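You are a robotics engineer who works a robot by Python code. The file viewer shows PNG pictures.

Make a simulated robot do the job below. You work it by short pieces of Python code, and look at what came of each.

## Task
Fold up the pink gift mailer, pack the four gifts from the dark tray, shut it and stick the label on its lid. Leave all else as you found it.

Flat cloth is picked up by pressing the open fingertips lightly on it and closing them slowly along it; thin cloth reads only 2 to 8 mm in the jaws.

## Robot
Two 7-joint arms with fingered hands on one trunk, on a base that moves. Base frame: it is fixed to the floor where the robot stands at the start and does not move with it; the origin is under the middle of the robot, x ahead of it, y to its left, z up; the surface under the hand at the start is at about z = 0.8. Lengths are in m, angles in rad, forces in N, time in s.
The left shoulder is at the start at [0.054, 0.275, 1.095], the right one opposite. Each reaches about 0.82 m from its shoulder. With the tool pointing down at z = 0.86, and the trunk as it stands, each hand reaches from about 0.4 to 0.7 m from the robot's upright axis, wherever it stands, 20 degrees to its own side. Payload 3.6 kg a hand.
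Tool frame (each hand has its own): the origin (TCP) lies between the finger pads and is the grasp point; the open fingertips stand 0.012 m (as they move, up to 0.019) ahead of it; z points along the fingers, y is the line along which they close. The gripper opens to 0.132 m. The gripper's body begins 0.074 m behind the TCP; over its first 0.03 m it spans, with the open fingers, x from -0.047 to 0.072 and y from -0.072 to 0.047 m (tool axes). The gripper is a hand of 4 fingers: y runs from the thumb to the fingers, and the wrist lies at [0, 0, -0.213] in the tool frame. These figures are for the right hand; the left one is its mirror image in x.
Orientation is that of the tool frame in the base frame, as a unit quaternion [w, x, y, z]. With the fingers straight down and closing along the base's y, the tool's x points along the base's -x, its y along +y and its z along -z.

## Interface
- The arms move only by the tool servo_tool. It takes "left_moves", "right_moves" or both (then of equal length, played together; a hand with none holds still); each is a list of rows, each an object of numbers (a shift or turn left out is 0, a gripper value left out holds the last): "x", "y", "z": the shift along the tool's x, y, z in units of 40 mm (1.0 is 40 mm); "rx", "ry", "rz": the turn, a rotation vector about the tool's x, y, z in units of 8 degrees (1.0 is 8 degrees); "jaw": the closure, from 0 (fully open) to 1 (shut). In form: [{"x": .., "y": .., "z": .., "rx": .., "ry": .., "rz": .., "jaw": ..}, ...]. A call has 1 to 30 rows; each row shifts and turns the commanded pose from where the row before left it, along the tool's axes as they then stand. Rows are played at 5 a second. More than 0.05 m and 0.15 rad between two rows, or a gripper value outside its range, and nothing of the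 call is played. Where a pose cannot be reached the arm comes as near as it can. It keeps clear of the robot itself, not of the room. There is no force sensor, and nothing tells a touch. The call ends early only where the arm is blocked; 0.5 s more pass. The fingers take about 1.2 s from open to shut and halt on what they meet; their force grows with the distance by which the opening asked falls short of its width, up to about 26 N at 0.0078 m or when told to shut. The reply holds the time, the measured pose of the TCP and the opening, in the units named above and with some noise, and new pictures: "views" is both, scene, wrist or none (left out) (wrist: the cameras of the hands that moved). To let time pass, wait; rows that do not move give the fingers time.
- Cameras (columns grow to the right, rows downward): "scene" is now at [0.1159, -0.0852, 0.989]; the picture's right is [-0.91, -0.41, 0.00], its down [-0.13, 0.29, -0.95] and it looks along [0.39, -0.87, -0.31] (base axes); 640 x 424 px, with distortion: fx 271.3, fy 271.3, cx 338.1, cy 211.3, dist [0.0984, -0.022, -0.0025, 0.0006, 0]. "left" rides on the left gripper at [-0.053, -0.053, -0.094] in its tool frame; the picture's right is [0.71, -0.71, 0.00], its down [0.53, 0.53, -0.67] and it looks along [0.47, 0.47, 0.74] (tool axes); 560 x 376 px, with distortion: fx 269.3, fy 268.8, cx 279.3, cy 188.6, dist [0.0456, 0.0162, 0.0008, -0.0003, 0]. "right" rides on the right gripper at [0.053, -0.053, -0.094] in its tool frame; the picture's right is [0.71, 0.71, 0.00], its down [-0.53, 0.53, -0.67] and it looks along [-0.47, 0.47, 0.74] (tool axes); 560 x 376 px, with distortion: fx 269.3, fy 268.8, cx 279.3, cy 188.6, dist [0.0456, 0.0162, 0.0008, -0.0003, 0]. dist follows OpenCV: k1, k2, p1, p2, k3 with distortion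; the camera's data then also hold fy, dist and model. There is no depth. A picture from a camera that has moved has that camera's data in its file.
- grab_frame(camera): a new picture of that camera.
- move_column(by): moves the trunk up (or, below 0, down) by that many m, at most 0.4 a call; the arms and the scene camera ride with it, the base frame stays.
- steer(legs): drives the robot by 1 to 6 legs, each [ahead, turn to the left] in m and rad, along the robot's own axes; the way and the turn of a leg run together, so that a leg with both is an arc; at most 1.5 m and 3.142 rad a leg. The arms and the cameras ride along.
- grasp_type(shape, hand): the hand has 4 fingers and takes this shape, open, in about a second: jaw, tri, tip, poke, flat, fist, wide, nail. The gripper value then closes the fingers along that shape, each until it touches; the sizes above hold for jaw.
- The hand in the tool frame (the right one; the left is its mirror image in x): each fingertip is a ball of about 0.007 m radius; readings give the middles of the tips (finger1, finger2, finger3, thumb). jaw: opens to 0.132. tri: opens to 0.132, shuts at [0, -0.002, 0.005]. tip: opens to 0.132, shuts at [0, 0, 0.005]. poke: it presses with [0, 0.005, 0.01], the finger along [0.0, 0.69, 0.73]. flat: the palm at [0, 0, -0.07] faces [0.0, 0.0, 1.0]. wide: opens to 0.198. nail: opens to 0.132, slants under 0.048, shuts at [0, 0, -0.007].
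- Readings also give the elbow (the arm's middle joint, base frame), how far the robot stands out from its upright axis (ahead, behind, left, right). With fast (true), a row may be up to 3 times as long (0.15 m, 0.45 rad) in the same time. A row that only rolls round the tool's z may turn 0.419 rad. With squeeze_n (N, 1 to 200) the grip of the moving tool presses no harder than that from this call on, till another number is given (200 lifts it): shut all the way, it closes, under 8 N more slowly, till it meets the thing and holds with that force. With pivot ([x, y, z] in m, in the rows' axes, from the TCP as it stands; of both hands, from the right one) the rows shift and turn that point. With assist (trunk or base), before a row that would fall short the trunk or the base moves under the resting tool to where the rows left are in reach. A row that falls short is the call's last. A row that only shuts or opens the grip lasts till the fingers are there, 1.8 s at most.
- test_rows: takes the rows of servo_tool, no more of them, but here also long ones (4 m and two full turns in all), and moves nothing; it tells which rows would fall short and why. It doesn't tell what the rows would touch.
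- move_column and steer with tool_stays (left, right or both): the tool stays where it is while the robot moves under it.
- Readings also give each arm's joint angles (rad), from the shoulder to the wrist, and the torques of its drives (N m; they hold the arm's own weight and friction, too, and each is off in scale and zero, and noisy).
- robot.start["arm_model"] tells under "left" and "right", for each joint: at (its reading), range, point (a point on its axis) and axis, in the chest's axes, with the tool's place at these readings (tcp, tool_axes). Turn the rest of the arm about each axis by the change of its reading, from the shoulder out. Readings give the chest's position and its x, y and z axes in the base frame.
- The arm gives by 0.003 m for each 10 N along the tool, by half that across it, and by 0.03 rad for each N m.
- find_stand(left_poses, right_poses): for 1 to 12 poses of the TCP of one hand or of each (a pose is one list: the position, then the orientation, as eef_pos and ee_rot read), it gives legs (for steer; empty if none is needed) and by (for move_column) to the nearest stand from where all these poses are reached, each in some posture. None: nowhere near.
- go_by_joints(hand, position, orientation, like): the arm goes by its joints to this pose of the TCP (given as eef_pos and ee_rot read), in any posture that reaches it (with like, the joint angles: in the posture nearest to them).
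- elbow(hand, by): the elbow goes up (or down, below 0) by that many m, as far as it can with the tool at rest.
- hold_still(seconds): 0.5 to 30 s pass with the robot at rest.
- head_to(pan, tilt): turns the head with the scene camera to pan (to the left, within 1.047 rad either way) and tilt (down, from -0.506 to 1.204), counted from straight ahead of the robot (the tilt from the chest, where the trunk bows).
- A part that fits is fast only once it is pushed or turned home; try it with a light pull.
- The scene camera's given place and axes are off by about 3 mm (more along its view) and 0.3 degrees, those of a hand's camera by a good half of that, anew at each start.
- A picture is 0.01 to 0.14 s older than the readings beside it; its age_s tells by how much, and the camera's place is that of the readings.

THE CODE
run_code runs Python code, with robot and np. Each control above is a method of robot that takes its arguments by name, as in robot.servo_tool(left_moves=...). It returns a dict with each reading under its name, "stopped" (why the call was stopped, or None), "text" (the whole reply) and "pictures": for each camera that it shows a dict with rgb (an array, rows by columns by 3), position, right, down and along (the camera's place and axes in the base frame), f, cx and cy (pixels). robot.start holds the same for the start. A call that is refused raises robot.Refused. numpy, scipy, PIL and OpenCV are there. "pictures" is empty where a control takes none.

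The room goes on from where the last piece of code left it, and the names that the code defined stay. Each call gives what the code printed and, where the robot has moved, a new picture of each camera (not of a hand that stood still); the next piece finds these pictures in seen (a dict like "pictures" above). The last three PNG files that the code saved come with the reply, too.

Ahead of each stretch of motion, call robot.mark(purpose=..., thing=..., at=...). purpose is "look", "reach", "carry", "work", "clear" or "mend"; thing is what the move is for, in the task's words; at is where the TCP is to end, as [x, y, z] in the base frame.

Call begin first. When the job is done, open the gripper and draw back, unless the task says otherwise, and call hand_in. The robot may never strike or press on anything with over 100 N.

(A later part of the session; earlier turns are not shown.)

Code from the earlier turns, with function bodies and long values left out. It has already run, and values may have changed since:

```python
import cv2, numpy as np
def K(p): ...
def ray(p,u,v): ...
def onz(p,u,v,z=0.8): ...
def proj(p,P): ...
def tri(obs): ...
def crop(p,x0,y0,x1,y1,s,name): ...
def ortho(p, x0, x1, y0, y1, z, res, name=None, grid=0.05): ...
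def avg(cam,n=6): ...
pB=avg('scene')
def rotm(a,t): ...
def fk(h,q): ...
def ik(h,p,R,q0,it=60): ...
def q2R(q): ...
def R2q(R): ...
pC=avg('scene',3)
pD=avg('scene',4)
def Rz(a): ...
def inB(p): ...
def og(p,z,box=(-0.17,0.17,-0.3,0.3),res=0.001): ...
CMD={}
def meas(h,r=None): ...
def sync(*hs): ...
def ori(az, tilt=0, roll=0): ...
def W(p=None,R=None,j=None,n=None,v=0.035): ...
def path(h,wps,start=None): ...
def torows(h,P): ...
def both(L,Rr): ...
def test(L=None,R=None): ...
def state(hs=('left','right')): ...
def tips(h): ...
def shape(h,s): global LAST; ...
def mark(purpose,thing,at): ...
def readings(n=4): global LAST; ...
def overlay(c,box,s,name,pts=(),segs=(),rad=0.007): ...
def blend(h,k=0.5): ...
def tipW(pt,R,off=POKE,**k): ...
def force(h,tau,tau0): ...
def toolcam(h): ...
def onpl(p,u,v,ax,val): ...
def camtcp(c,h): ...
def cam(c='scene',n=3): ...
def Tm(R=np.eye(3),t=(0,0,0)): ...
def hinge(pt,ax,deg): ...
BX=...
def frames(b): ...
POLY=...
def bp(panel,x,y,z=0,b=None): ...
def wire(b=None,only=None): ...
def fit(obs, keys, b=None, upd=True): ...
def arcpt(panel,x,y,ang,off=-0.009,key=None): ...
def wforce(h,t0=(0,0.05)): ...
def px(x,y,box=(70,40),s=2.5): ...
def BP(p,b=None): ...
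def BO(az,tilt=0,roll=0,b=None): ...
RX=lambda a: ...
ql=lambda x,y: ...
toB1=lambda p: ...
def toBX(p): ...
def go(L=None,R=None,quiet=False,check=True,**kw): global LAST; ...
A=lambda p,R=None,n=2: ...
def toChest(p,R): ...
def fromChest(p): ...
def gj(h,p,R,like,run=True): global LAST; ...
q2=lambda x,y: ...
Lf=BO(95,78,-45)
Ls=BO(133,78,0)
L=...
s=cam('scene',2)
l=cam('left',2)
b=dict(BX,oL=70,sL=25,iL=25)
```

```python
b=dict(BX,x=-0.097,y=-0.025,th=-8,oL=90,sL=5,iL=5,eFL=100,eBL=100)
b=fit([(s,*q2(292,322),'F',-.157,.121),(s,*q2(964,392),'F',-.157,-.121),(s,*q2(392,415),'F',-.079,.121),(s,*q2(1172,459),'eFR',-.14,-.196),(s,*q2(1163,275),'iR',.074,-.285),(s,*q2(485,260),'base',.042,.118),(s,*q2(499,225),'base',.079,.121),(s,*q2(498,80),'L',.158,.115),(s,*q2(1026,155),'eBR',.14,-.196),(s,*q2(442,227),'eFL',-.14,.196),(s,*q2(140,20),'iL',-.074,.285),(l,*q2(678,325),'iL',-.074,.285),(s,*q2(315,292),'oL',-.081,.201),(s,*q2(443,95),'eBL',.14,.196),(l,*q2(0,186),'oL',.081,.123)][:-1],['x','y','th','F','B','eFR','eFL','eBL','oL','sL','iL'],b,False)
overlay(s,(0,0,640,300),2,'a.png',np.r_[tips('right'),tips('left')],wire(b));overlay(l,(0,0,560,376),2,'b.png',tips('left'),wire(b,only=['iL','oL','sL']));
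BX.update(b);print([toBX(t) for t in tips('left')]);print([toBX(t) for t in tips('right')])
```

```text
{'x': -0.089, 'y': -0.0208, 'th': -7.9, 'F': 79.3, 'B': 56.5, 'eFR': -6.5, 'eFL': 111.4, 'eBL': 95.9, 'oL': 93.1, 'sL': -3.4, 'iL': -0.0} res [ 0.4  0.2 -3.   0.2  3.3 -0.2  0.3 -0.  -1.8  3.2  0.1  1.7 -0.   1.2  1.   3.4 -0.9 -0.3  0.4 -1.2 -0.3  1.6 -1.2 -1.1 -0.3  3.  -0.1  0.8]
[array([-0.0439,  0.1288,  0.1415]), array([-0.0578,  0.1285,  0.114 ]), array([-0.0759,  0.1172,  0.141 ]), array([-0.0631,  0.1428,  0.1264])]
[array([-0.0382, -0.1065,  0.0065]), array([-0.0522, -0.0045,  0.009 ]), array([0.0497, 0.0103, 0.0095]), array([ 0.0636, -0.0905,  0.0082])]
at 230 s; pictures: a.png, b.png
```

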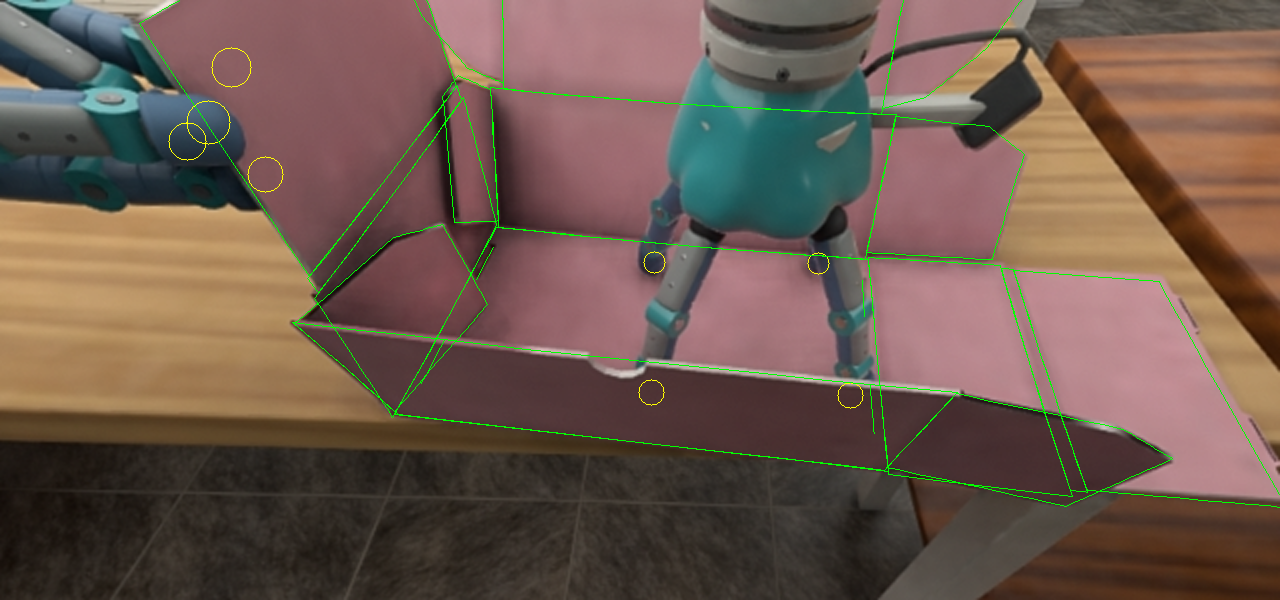

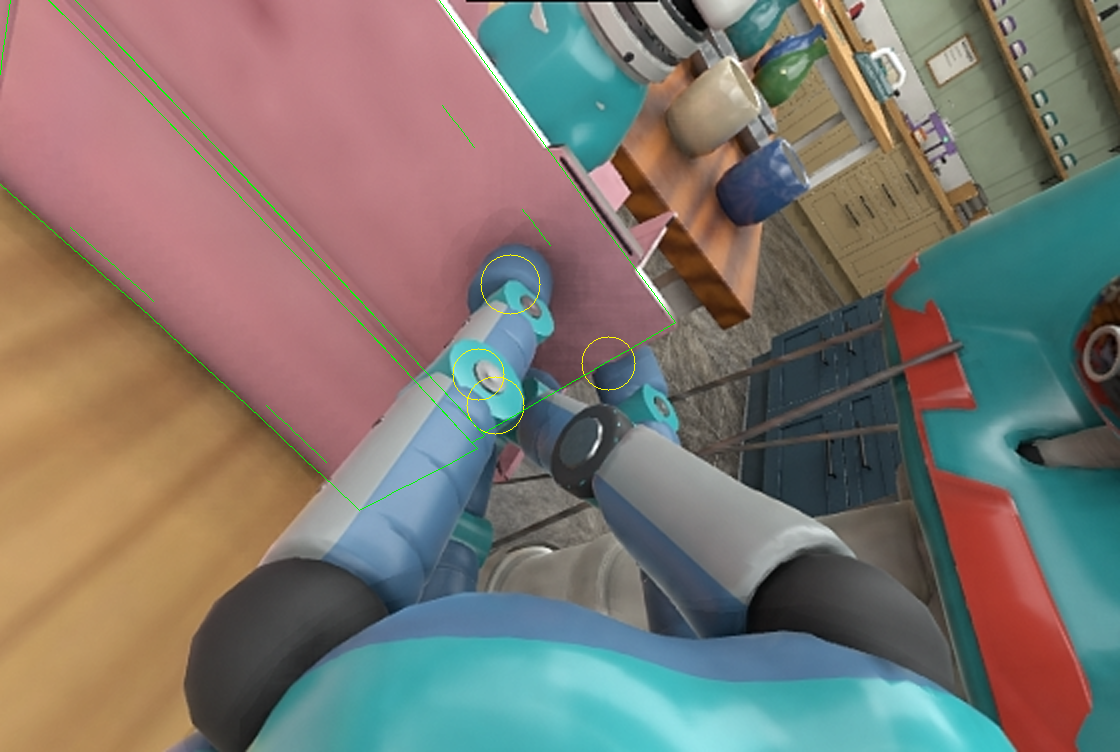

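```python
Lp=BO(93,78,0)
go(L=[A([-0.064,0.145,0.141],BO(104,78,0)),A([-0.015,0.148,0.142],Lp,3),A([-0.01,0.13,0.148],Lp,2),A([-0.01,0.108,0.152],Lp,2)])
s=cam('scene',2);crop(s,0,0,400,260,2,'a.png')
go(L=[A([-0.01,0.084,0.148],Lp,3)])
s=cam('scene',2);l=cam('left',2)
b=dict(BX,oL=93,sL=27,iL=27)
overlay(s,(0,0,640,300),2,'b.png',np.r_[tips('right'),tips('left')],wire(b));
```

```text
left p [-0.0824  0.1001  0.155 ] err mm [0.7 0.9 0.5] rot err deg [ 0.2 -0.  -0.2] gap 0.0003 flat
   q [0.789, 1.147, -1.105, 1.855, -0.375, 0.764, -1.731] tau [9.87, 7.29, 5.53, 2.02, 0.6, 0.16, -0.05] elbow [-0.2646  0.4973  0.2853]
left p [-0.0843  0.0756  0.1507] err mm [2.  0.2 0.2] rot err deg [ 0.2  0.1 -0.1] gap 0.0003 flat
   q [0.808, 1.096, -1.129, 1.874, -0.408, 0.696, -1.702] tau [10.94, 6.29, 4.7, 1.42, 0.29, -0.06, -0.08] elbow [-0.2526  0.4883  0.2778]
at 233 s; pictures: scene, left, a.png, b.png
```

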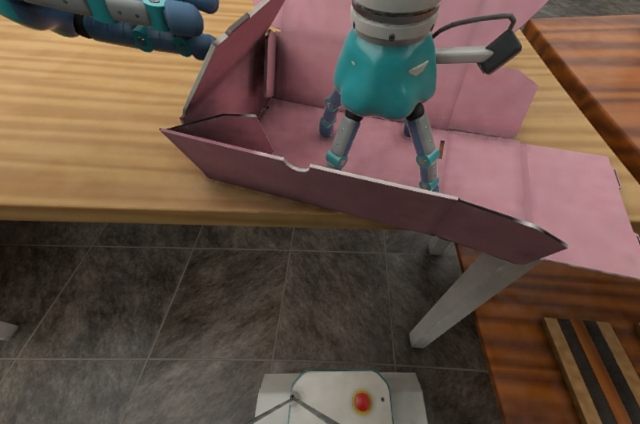

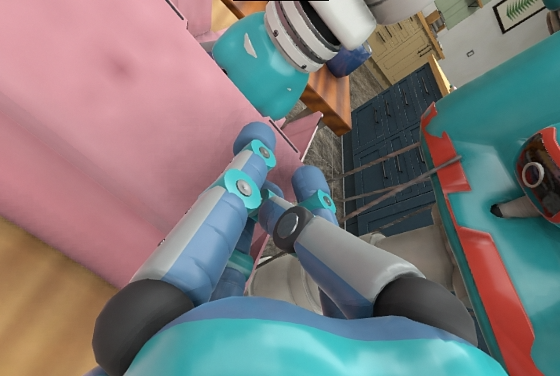

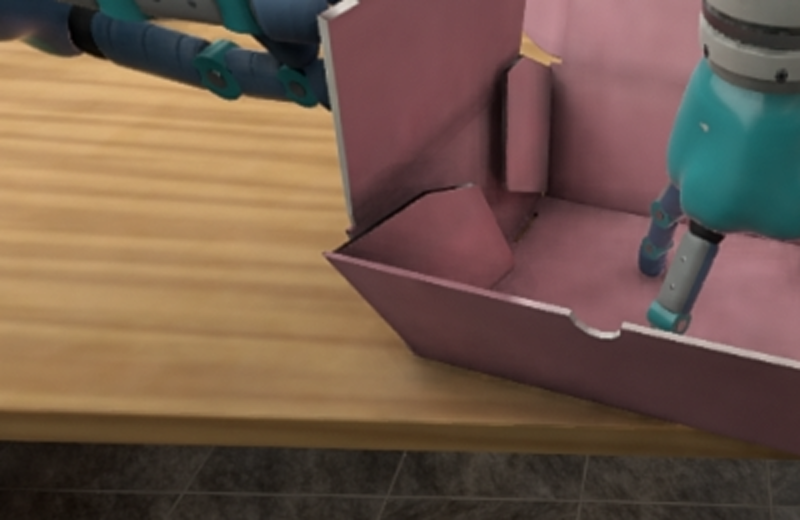

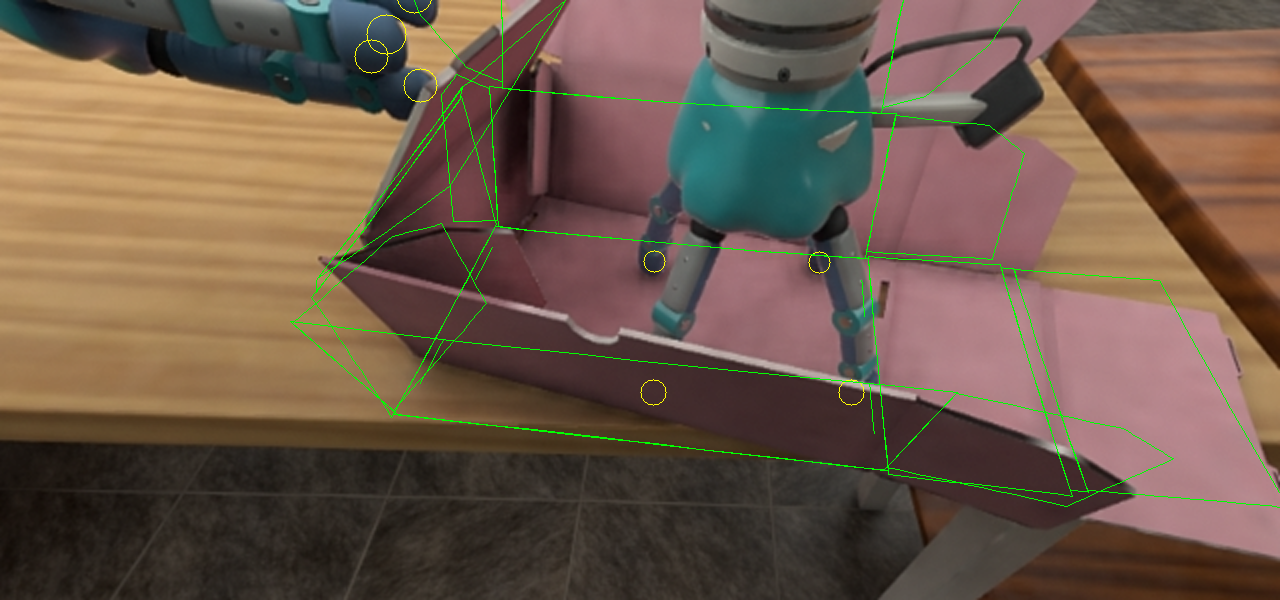

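```python
b=dict(BX,x=-0.07,y=-0.03,th=-18,oL=100,sL=15,iL=15,eFL=125,eBL=100)
b=fit([(s,*q2(320,258),'F',-.157,.121),(s,*q2(917,398),'F',-.157,-.121),(s,*q2(416,355),'F',-.079,.121),(s,*q2(1135,490),'eFR',-.14,-.196),(s,*q2(1216,314),'iR',.074,-.285),(s,*q2(884,299),'base',.042,-.118),(s,*q2(548,196),'base',.079,.121),(s,*q2(556,62),'L',.158,.115),(s,*q2(1076,173),'eBR',.14,-.196),(s,*q2(513,231),'eFL',-.14,.196),(s,*q2(428,90),'iL',-.074,.285),(l,302,163,'iL',-.074,.285),(s,*q2(362,238),'oL',-.081,.201),(s,*q2(531,192),'eBL',.083,.196)],['x','y','th','F','B','eFR','eFL','eBL','oL','sL','iL'],b,False)
overlay(s,(0,0,640,300),2,'a.png',np.r_[tips('right'),tips('left')],wire(b));overlay(l,(0,0,560,376),2,'b.png',tips('left'),wire(b,only=['iL','oL','sL']));
BX.update(b);print([toBX(t) for t in tips('left')]);print([toBX(t) for t in tips('right')]);state()
c=cam('right',2);overlay(c,(0,0,560,376),2,'c.png',[],wire(b));
```

```text
{'x': -0.0688, 'y': -0.0295, 'th': -17.8, 'F': 75.4, 'B': 58.0, 'eFR': -5.5, 'eFL': 143.0, 'eBL': 110.9, 'oL': 97.5, 'sL': -22.3, 'iL': 60.6} res [ 0.  -0.6  0.2  0.1  2.4 -2.   0.9  0.1 -3.6  1.6 -0.6  0.  -1.2 -0.6  2.  -1.2 -0.1 -2.3 -0.7  0.2  0.5  0.2  9.2 13.6  0.3 -2.8 -0.   0.1]
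[array([-0.0312,  0.087 ,  0.1485]), array([-0.0449,  0.0867,  0.1251]), array([-0.0615,  0.0787,  0.1478]), array([-0.0482,  0.1012,  0.1337])]
[array([-0.0407, -0.1094,  0.0081]), array([-0.0714, -0.0124,  0.0079]), array([0.0257, 0.0207, 0.0097]), array([ 0.0569, -0.0766,  0.0082])]
left p [-0.0843  0.0756  0.1507] err mm [2.  0.2 0.2] rot err deg [ 0.2  0.1 -0.1] gap 0.0003 flat
   q [0.808, 1.096, -1.129, 1.874, -0.408, 0.696, -1.702] tau [10.94, 6.29, 4.7, 1.42, 0.29, -0.06, -0.08] elbow [-0.2526  0.4883  0.2778]
right p [-0.0895 -0.0694  0.0138] err mm [3.6 0.6 4.8] rot err deg [ 0.2 -0.  -0.5] gap 0.1315 jaw
   q [1.449, 0.445, -1.651, 1.71, -1.737, 1.187, 2.367] tau [8.02, 1.14, 1.77, 0.81, 0.61, -0.41, -0.3] elbow [-0.1151 -0.3397  0.3397]
at 233 s; pictures: a.png, b.png, c.png
```

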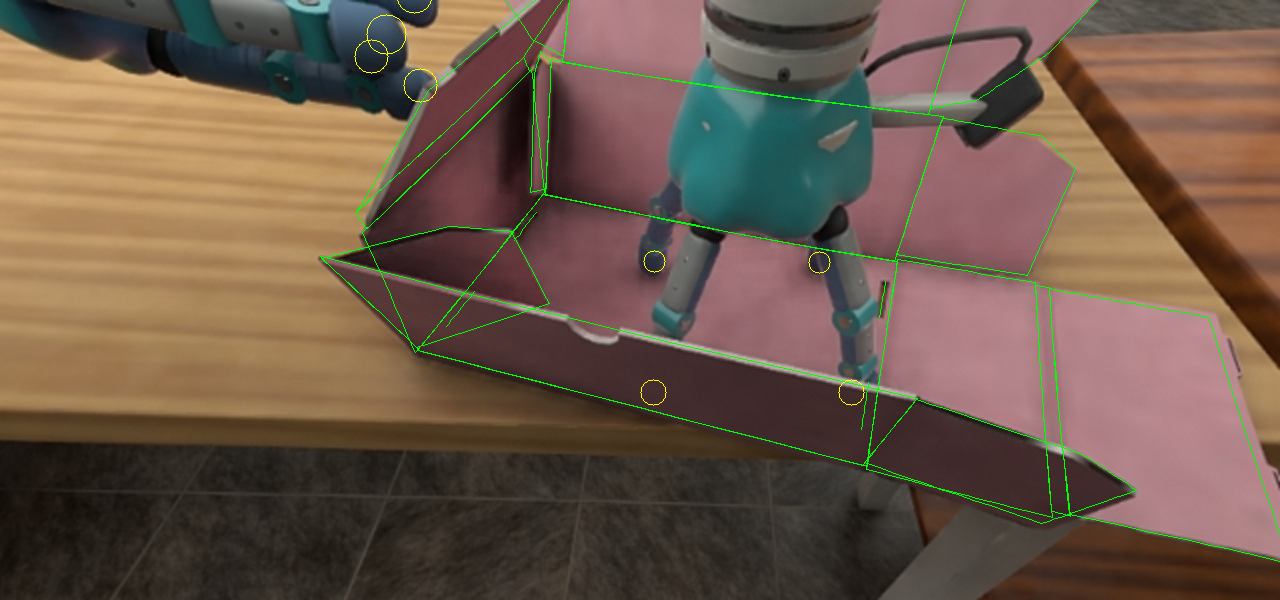

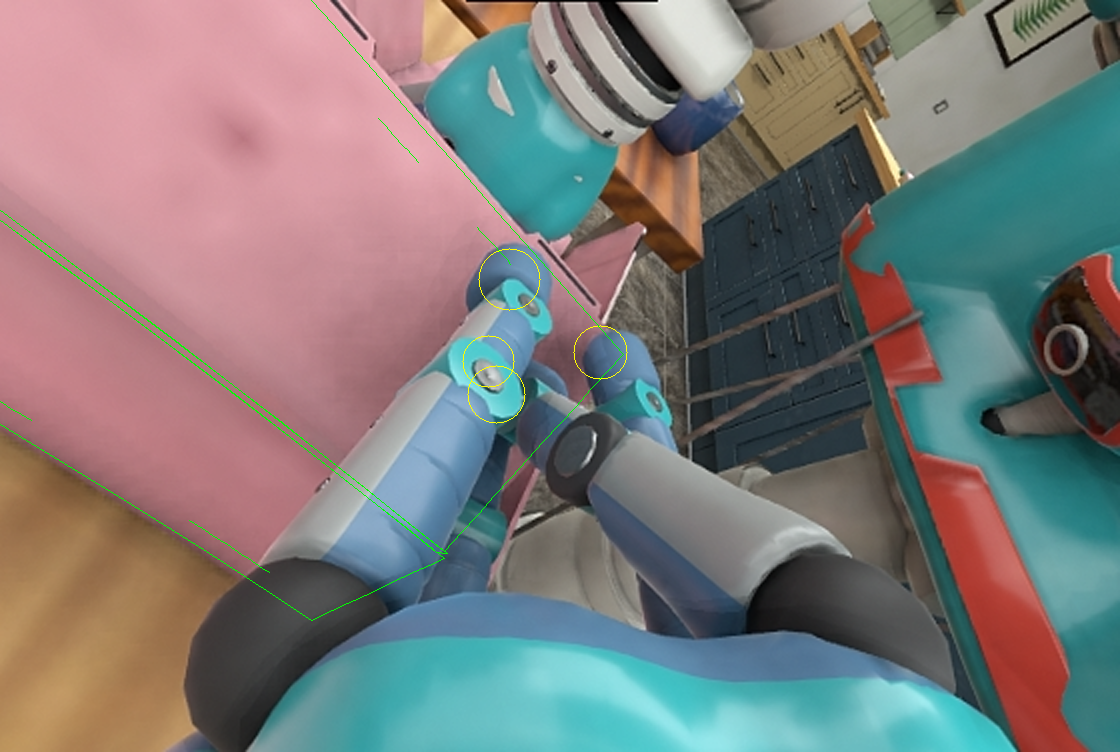

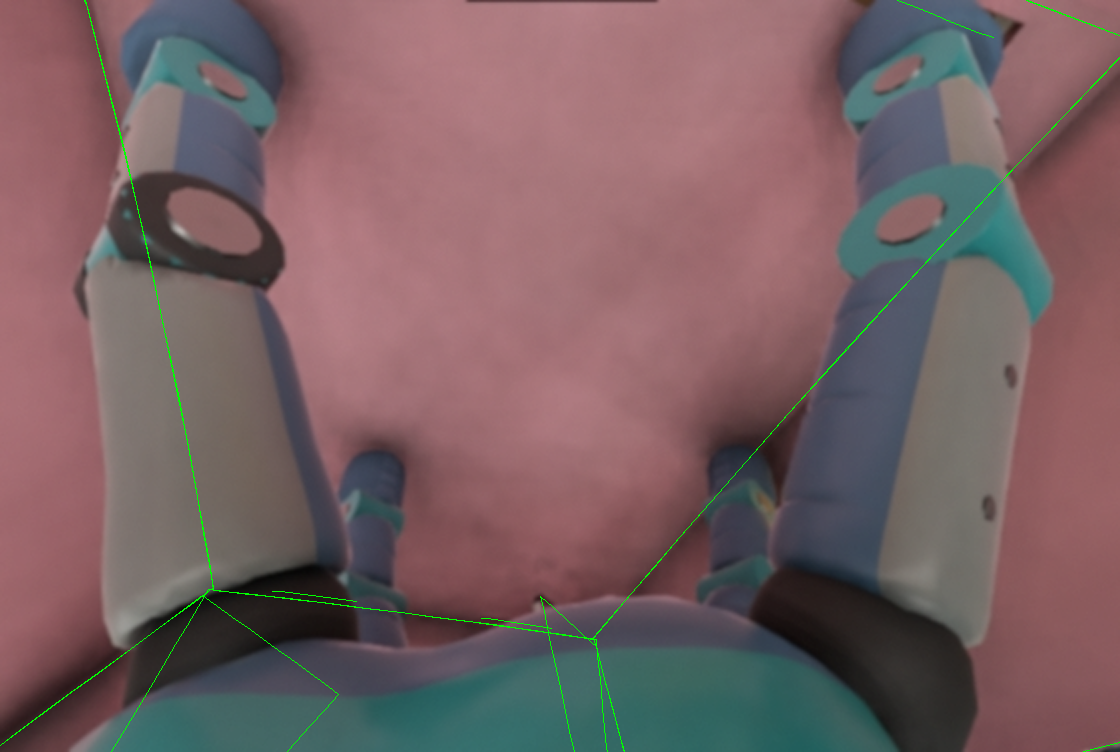

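```python
cC=inB(pC);cD=inB(pD)
for uv in [(263,41),(300,41),(335,42),(358,68),(180,27),(127,53)]: print('pC',uv,onz(cC,*uv,z=0))
for uv in [(538,147),(612,147),(448,132),(639,296),(540,335)]: print('pD',uv,onz(cD,*uv,z=0))
LAST=dict(robot.hold_still(seconds=2.0))
mark('clear','left side wall of the mailer',BP([-0.05,0.28,0.17]))
Lp=CMD['left'][1]
go(L=[A([-0.05,0.125,0.147],Lp),A([-0.055,0.175,0.135],Lp),A([-0.06,0.225,0.125],Lp),A([-0.06,0.265,0.15],BO(103,70,0))])
s=cam('scene',2);l=cam('left',2)
b=dict(BX,oL=50,sL=10,iL=10,eFL=85,eBL=82,F=80,B=58)
overlay(s,(0,0,640,300),2,'a.png',np.r_[tips('right'),tips('left')],wire(b));overlay(l,(0,0,560,376),2,'b.png',tips('left'),wire(b,only=['iL','oL','sL']));
```

```text
pC (263, 41) [-0.1218 -0.4939  0.    ]
pC (300, 41) [-0.2408 -0.5001  0.    ]
pC (335, 42) [-0.355  -0.4965  0.    ]
pC (358, 68) [-0.4258 -0.3397  0.    ]
pC (180, 27) [ 0.1626 -0.5664  0.    ]
pC (127, 53) [ 0.2546 -0.3824 -0.    ]
pD (538, 147) [ 0.1835 -0.5435  0.    ]
pD (612, 147) [ 0.1591 -0.6844  0.    ]
pD (448, 132) [ 0.2635 -0.3768  0.    ]
pD (639, 296) [-0.1378 -0.5065 -0.    ]
pD (540, 335) [-0.1735 -0.3403  0.    ]
left p [-0.043   0.2526  0.1537] err mm [ 1.   0.2 -0.4] rot err deg [-0.1  0.2 -0.1] gap 0.0003 flat
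   q [0.777, 1.307, -1.037, 1.524, -0.372, 1.201, -1.791] tau [10.54, 10.18, 5.32, -0.68, 0.54, 0.15, -0.05] elbow [-0.2889  0.5255  0.32  ]
at 238 s; pictures: scene, left, a.png, b.png
```

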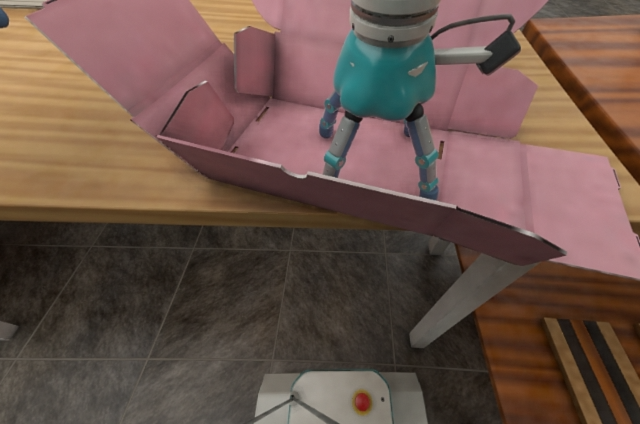

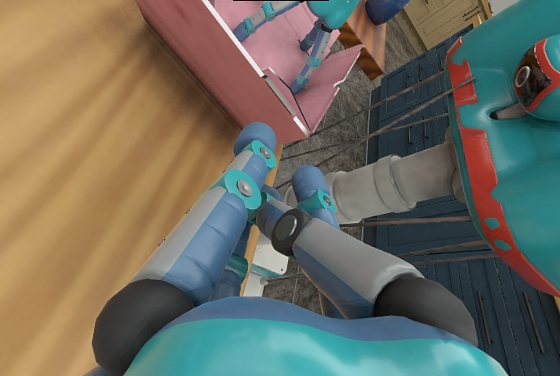

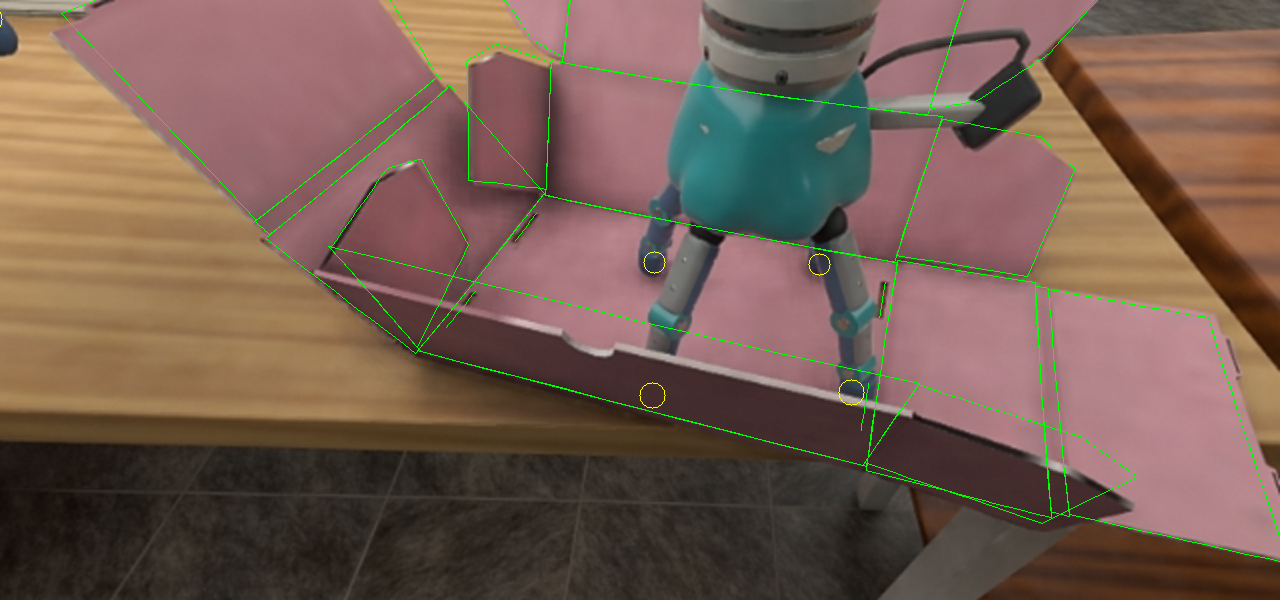

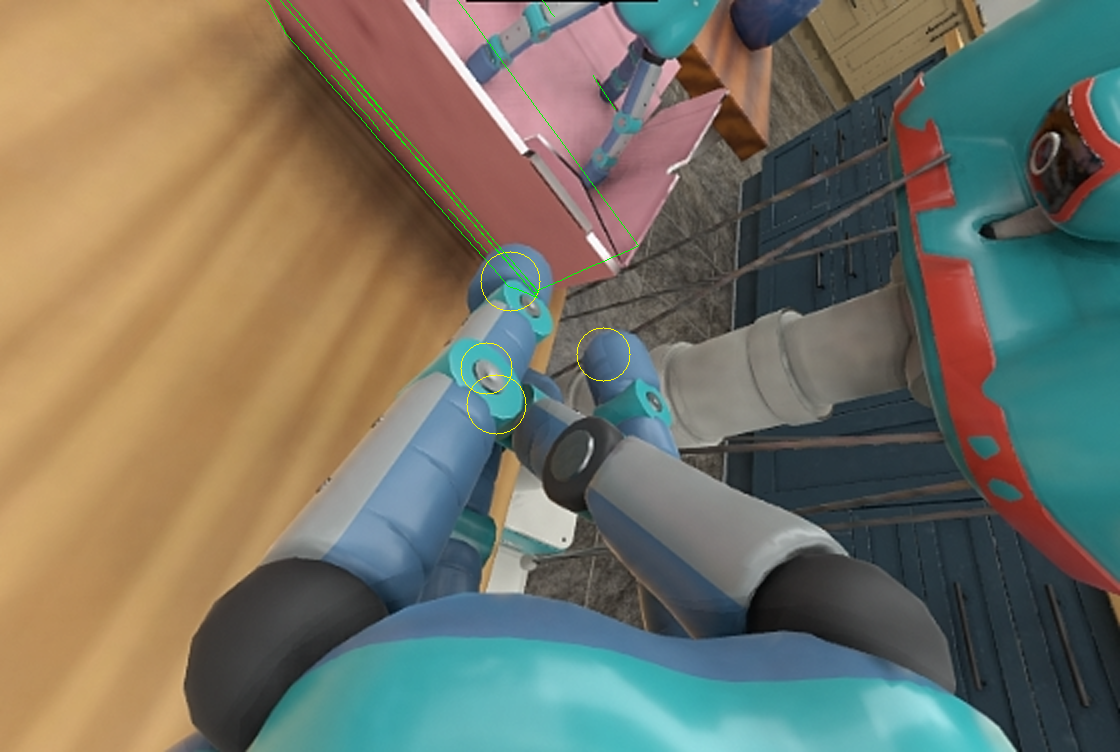

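```python
import inspect
print(BX)
state()
```

```text
{'x': -0.06879866880630664, 'y': -0.029458785223473578, 'th': -17.80880396460991, 'z': 0.002, 'pitch': 0, 'roll': 0, 'F': 75.3576031908574, 'B': 58.00013958476531, 'L': -8.778473825519283, 'T': -2.8131592201306743, 'eFL': 142.97903541716622, 'eFR': -5.4933577497451305, 'eBL': 110.92333094932088, 'eBR': -2.2034912254310055, 'oL': 97.53927740059868, 'oR': 0, 'sL': -22.292979540790597, 'sR': 0, 'iL': 60.643864120188276, 'iR': 0, 'dL': -0.537138347642289, 'dR': 0}
left p [-0.043   0.2526  0.1537] err mm [ 1.   0.2 -0.4] rot err deg [-0.1  0.2 -0.1] gap 0.0003 flat
   q [0.777, 1.307, -1.037, 1.524, -0.372, 1.201, -1.791] tau [10.54, 10.18, 5.32, -0.68, 0.54, 0.15, -0.05] elbow [-0.2889  0.5255  0.32  ]
right p [-0.0895 -0.0695  0.0134] err mm [3.7 0.5 4.4] rot err deg [ 0.1 -0.1 -0.2] gap 0.1311 jaw
   q [1.449, 0.442, -1.653, 1.707, -1.735, 1.189, 2.365] tau [8.2, 0.95, 1.95, 0.47, 0.57, -0.26, -0.24] elbow [-0.1135 -0.336   0.3394]
at 238 s; pictures: none, as the robot has not moved
```

```python
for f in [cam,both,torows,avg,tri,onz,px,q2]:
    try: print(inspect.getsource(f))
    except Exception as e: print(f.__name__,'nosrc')
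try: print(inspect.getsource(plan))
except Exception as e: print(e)
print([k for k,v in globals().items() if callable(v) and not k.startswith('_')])
print(POLY)
BX.update(F=73,B=58,eFL=85,eBL=82,oL=48,sL=8,iL=8)
s=cam('scene',4);l=cam('left',3);r_=cam('right',3)
overlay(s,(0,0,640,424),2,'s.png',segs=wire())
overlay(l,(0,0,560,376),2,'l.png',segs=wire())
overlay(r_,(0,0,560,376),2,'r.png',segs=wire())
```

```text
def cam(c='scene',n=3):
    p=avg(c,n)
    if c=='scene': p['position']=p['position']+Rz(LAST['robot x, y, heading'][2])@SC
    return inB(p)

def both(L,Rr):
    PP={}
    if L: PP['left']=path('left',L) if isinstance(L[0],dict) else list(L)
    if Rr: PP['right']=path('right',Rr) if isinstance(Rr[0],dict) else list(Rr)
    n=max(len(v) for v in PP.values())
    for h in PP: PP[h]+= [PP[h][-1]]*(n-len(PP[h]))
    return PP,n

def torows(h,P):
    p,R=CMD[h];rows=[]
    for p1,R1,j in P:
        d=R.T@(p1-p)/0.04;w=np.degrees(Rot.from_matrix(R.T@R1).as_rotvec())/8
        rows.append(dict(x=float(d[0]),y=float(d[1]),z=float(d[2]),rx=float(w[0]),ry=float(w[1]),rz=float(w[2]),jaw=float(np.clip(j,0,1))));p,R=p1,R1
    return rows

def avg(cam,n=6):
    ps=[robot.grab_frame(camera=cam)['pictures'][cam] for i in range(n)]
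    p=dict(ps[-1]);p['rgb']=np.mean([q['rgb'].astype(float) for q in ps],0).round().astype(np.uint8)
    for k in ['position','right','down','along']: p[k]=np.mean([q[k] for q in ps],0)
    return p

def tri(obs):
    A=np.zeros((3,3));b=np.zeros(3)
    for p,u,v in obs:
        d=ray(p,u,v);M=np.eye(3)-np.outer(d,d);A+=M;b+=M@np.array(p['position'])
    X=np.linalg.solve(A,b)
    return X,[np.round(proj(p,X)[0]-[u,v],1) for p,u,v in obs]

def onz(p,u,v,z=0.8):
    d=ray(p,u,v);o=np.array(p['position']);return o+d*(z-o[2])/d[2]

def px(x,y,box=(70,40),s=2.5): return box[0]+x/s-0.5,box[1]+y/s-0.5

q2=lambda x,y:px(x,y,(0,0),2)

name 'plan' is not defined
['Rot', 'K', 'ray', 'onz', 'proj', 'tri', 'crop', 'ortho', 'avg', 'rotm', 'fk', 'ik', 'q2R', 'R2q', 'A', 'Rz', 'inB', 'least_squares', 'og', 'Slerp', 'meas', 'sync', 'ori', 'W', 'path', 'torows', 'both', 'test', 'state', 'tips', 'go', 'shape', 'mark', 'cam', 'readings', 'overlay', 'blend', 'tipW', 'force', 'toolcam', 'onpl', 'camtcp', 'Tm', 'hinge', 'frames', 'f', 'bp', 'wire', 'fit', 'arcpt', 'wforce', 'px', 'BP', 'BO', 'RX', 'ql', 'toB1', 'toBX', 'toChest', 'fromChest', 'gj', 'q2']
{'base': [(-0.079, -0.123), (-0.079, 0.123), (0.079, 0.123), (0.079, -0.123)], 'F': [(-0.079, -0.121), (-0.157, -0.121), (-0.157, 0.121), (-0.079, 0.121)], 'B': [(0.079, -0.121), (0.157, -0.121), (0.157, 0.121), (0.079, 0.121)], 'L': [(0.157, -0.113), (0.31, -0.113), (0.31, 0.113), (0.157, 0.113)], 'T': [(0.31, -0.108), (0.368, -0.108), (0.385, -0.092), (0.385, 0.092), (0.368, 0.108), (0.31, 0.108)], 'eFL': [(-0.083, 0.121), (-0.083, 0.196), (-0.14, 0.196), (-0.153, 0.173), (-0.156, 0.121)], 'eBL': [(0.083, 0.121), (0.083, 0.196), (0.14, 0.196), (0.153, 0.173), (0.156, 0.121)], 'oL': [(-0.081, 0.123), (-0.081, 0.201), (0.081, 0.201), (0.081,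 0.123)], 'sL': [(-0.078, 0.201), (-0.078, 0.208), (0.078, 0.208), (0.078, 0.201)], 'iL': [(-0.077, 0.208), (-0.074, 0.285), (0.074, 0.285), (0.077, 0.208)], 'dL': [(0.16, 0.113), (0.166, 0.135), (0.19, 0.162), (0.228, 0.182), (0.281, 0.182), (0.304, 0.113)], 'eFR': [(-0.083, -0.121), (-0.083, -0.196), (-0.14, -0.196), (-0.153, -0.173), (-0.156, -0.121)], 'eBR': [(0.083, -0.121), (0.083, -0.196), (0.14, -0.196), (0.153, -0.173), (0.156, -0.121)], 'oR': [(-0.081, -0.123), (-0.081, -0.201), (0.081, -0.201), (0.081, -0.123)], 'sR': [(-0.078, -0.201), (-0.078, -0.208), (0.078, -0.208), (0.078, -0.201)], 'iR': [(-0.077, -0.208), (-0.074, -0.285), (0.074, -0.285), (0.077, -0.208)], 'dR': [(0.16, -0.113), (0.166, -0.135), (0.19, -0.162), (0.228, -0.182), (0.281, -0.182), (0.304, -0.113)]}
at 238 s; pictures: s.png, l.png, r.png
```

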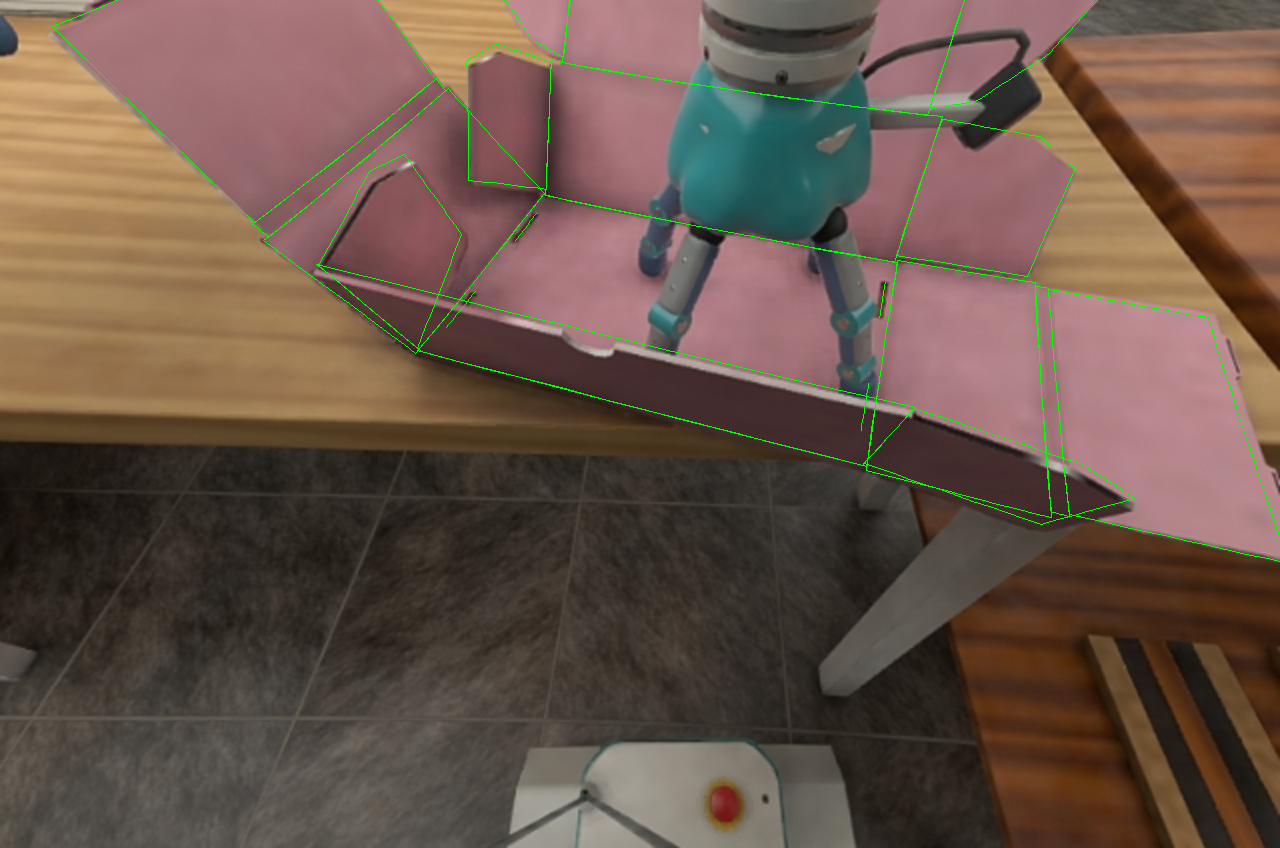

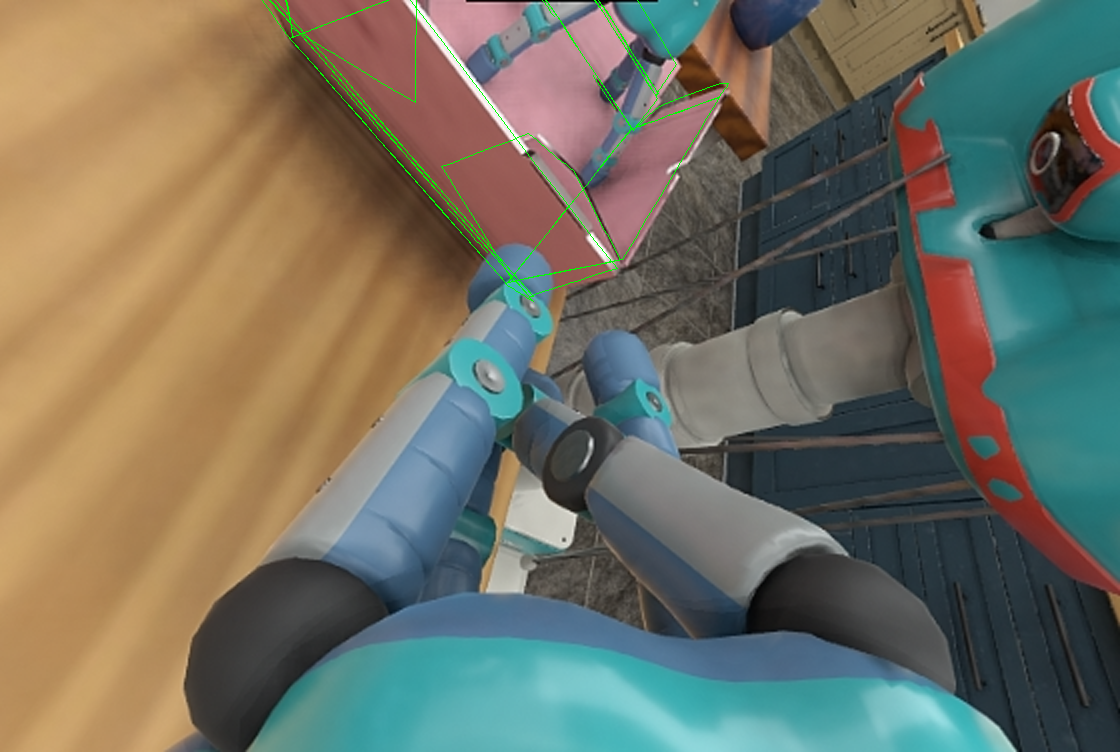

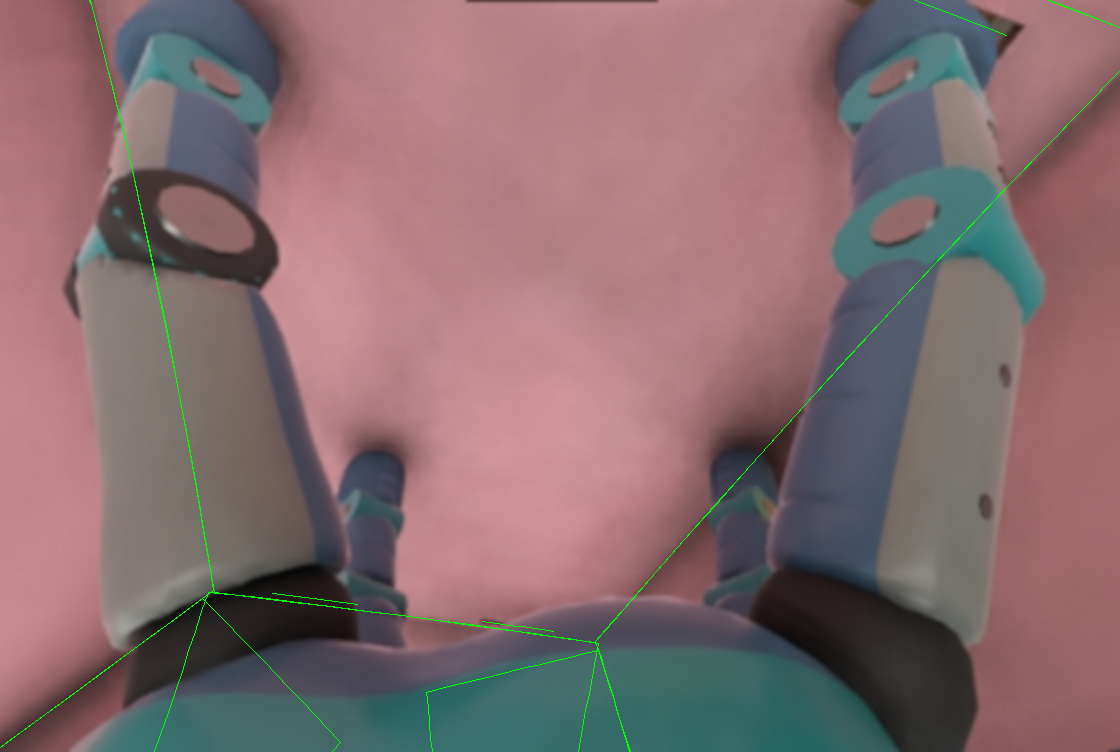

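```python
print('flat tips L',LAST['left_fingertips'],'R',LAST['right_fingertips'])
p,R=meas('right');print(np.round(tips('right'),4))
def onplane(c,u,v,p0,n):
    d=ray(c,u,v);o=c['position'];return o+d*((p0-o)@n)/(d@n)
for nm,pts,ti in [('nl',[(705,233),(668,320)],None),('nr',[(830,225),(850,320),(855,383)],None)]:
    for nrm in (R[:,0],R[:,1]):
        print(nm,[np.round(R.T@(onplane(s,*q2(*q),p,nrm)-p),3) for q in pts])
crop(s,130,10,330,190,5,'a.png')
crop(s,400,20,640,290,4,'b.png')
for nm in ['pA','pB','pC','pD','pE']:
    print(nm,np.round(globals()[nm]['position'],2),np.round(globals()[nm]['along'],2))
print(LAST['chest axes'],[k for k in LAST.keys()])
```

```text
flat tips L [[-0.0133, 0.0004, 0.0125], [0.0003, 0.0254, 0.0141], [0.0179, 0.0001, 0.0132], [0.0005, 0.0191, -0.0037]] R [[0.073, 0.0, 0.0055], [0.0007, 0.0731, 0.0057], [-0.073, -0.0001, 0.0043], [-0.0001, -0.072, 0.0062]]
[[-0.1407 -0.1215  0.0078]
 [-0.1421 -0.0187  0.0077]
 [-0.0382 -0.0175  0.0092]
 [-0.0381 -0.1199  0.0072]]
nl [array([ 0.   ,  0.037, -0.072]), array([ 0.   ,  0.06 , -0.038])]
nl [array([-0.032, -0.   , -0.037]), array([-0.062,  0.   ,  0.044])]
nr [array([ 0.   , -0.072, -0.021]), array([ 0.   , -0.151,  0.107]), array([ 0.   , -0.228,  0.255])]
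nr [array([ 0.037, -0.   , -0.074]), array([ 0.059, -0.   , -0.036]), array([ 0.073, -0.   , -0.002])]
pA [ 0.16 -0.01  1.24] [ 0.76 -0.08 -0.65]
pB [ 0.12 -0.07  1.24] [ 0.39 -0.66 -0.65]
pC [ 0.03 -0.16  1.22] [-0.15 -0.56 -0.81]
pD [ 0.03 -0.72  1.22] [ 0.53 -0.23 -0.81]
pE [-0.01 -0.69  1.1 ] [ 0.56 -0.16 -0.81]
[[0.9623, -0.2708, -0.0241], [0.2709, 0.9626, -0.0001], [0.0232, -0.0064, 0.9997]] ['stopped', 'text', 'time', 'left_eef_pos', 'left_ee_rot', 'left_finger_gap', 'left_shape', 'left_fingertips', 'left_joint angles', 'left_joint torques', 'left_elbow', 'right_eef_pos', 'right_ee_rot', 'right_finger_gap', 'right_shape', 'right_fingertips', 'right_joint angles', 'right_joint torques', 'right_elbow', "left joints allow a turn about the tool's z of", 'trunk travel left (down, up)', 'robot x, y, heading', 'stands out', 'chest position', 'chest axes', 'head pan, tilt', 'pictures']
at 238 s; pictures: a.png, b.png
```

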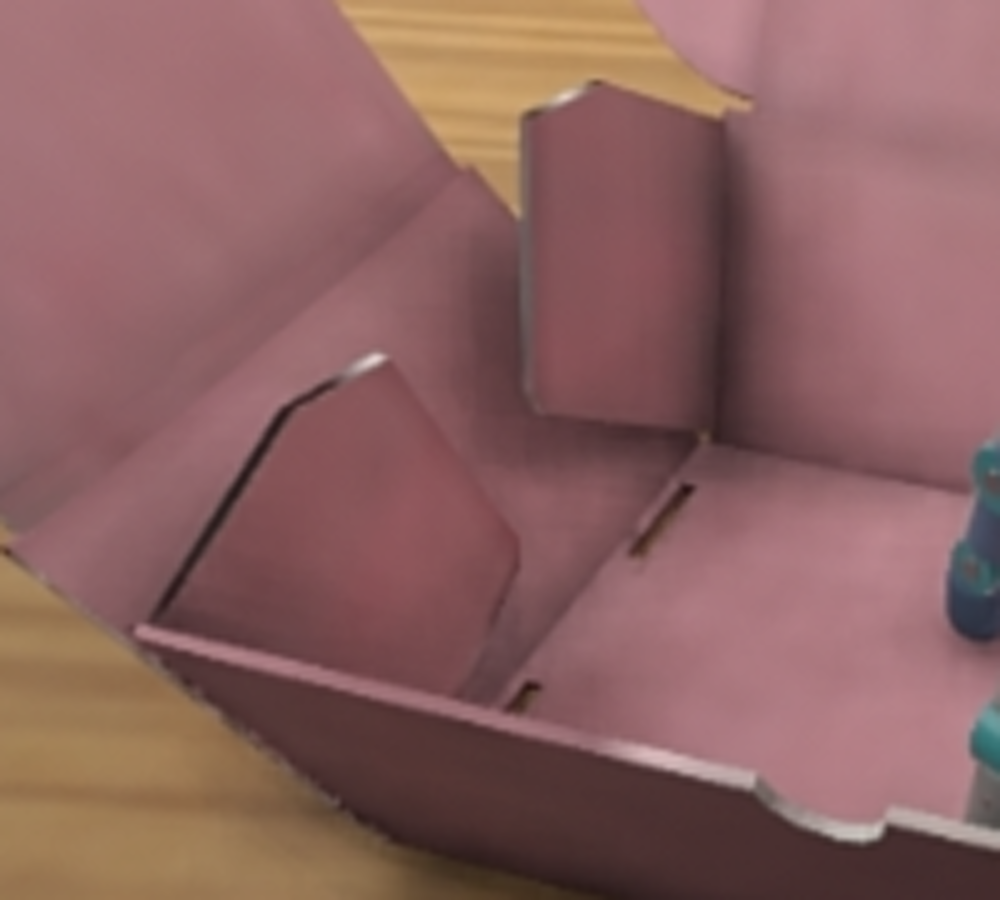

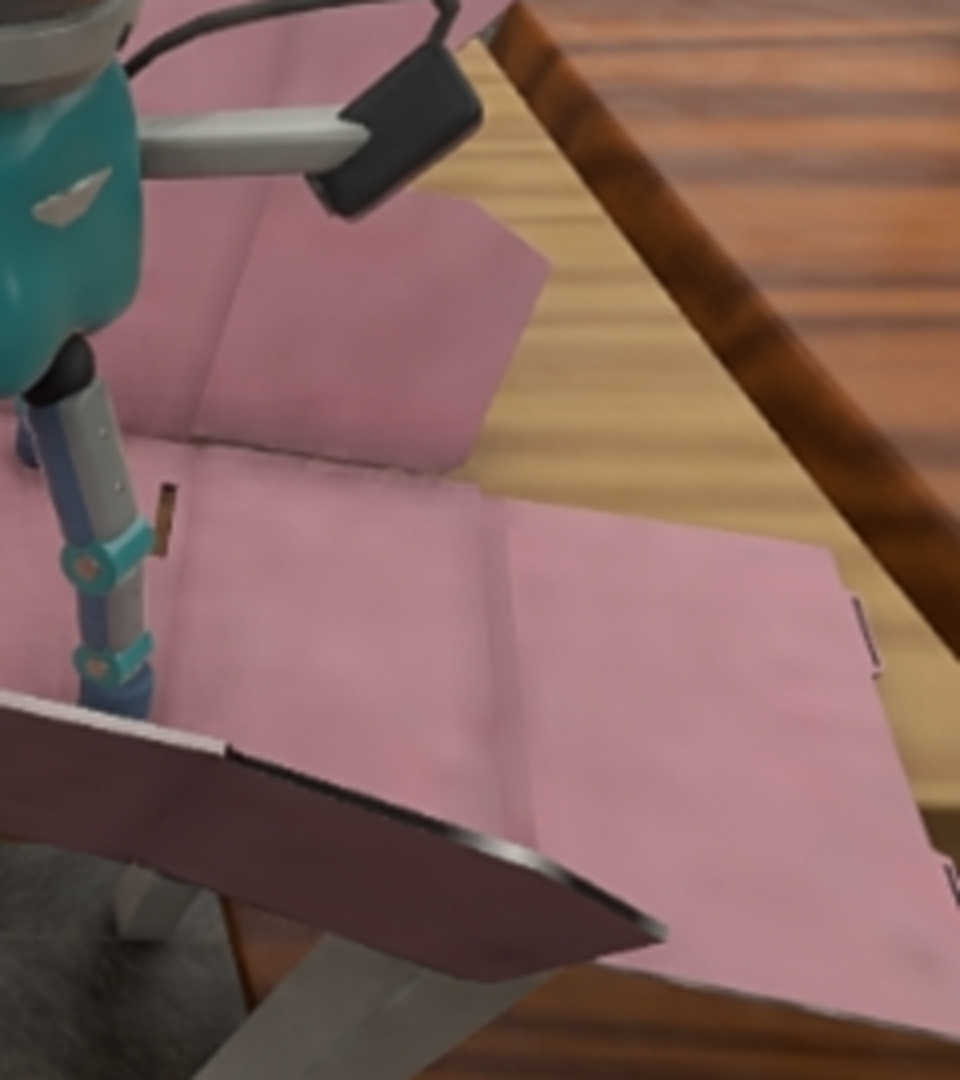

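```python
crop(pB,0,0,640,424,2,'a.png');crop(pC,0,0,640,424,2,'b.png');crop(pD,0,0,640,424,2,'c.png')
```

```text
at 238 s; pictures: a.png, b.png, c.png
```

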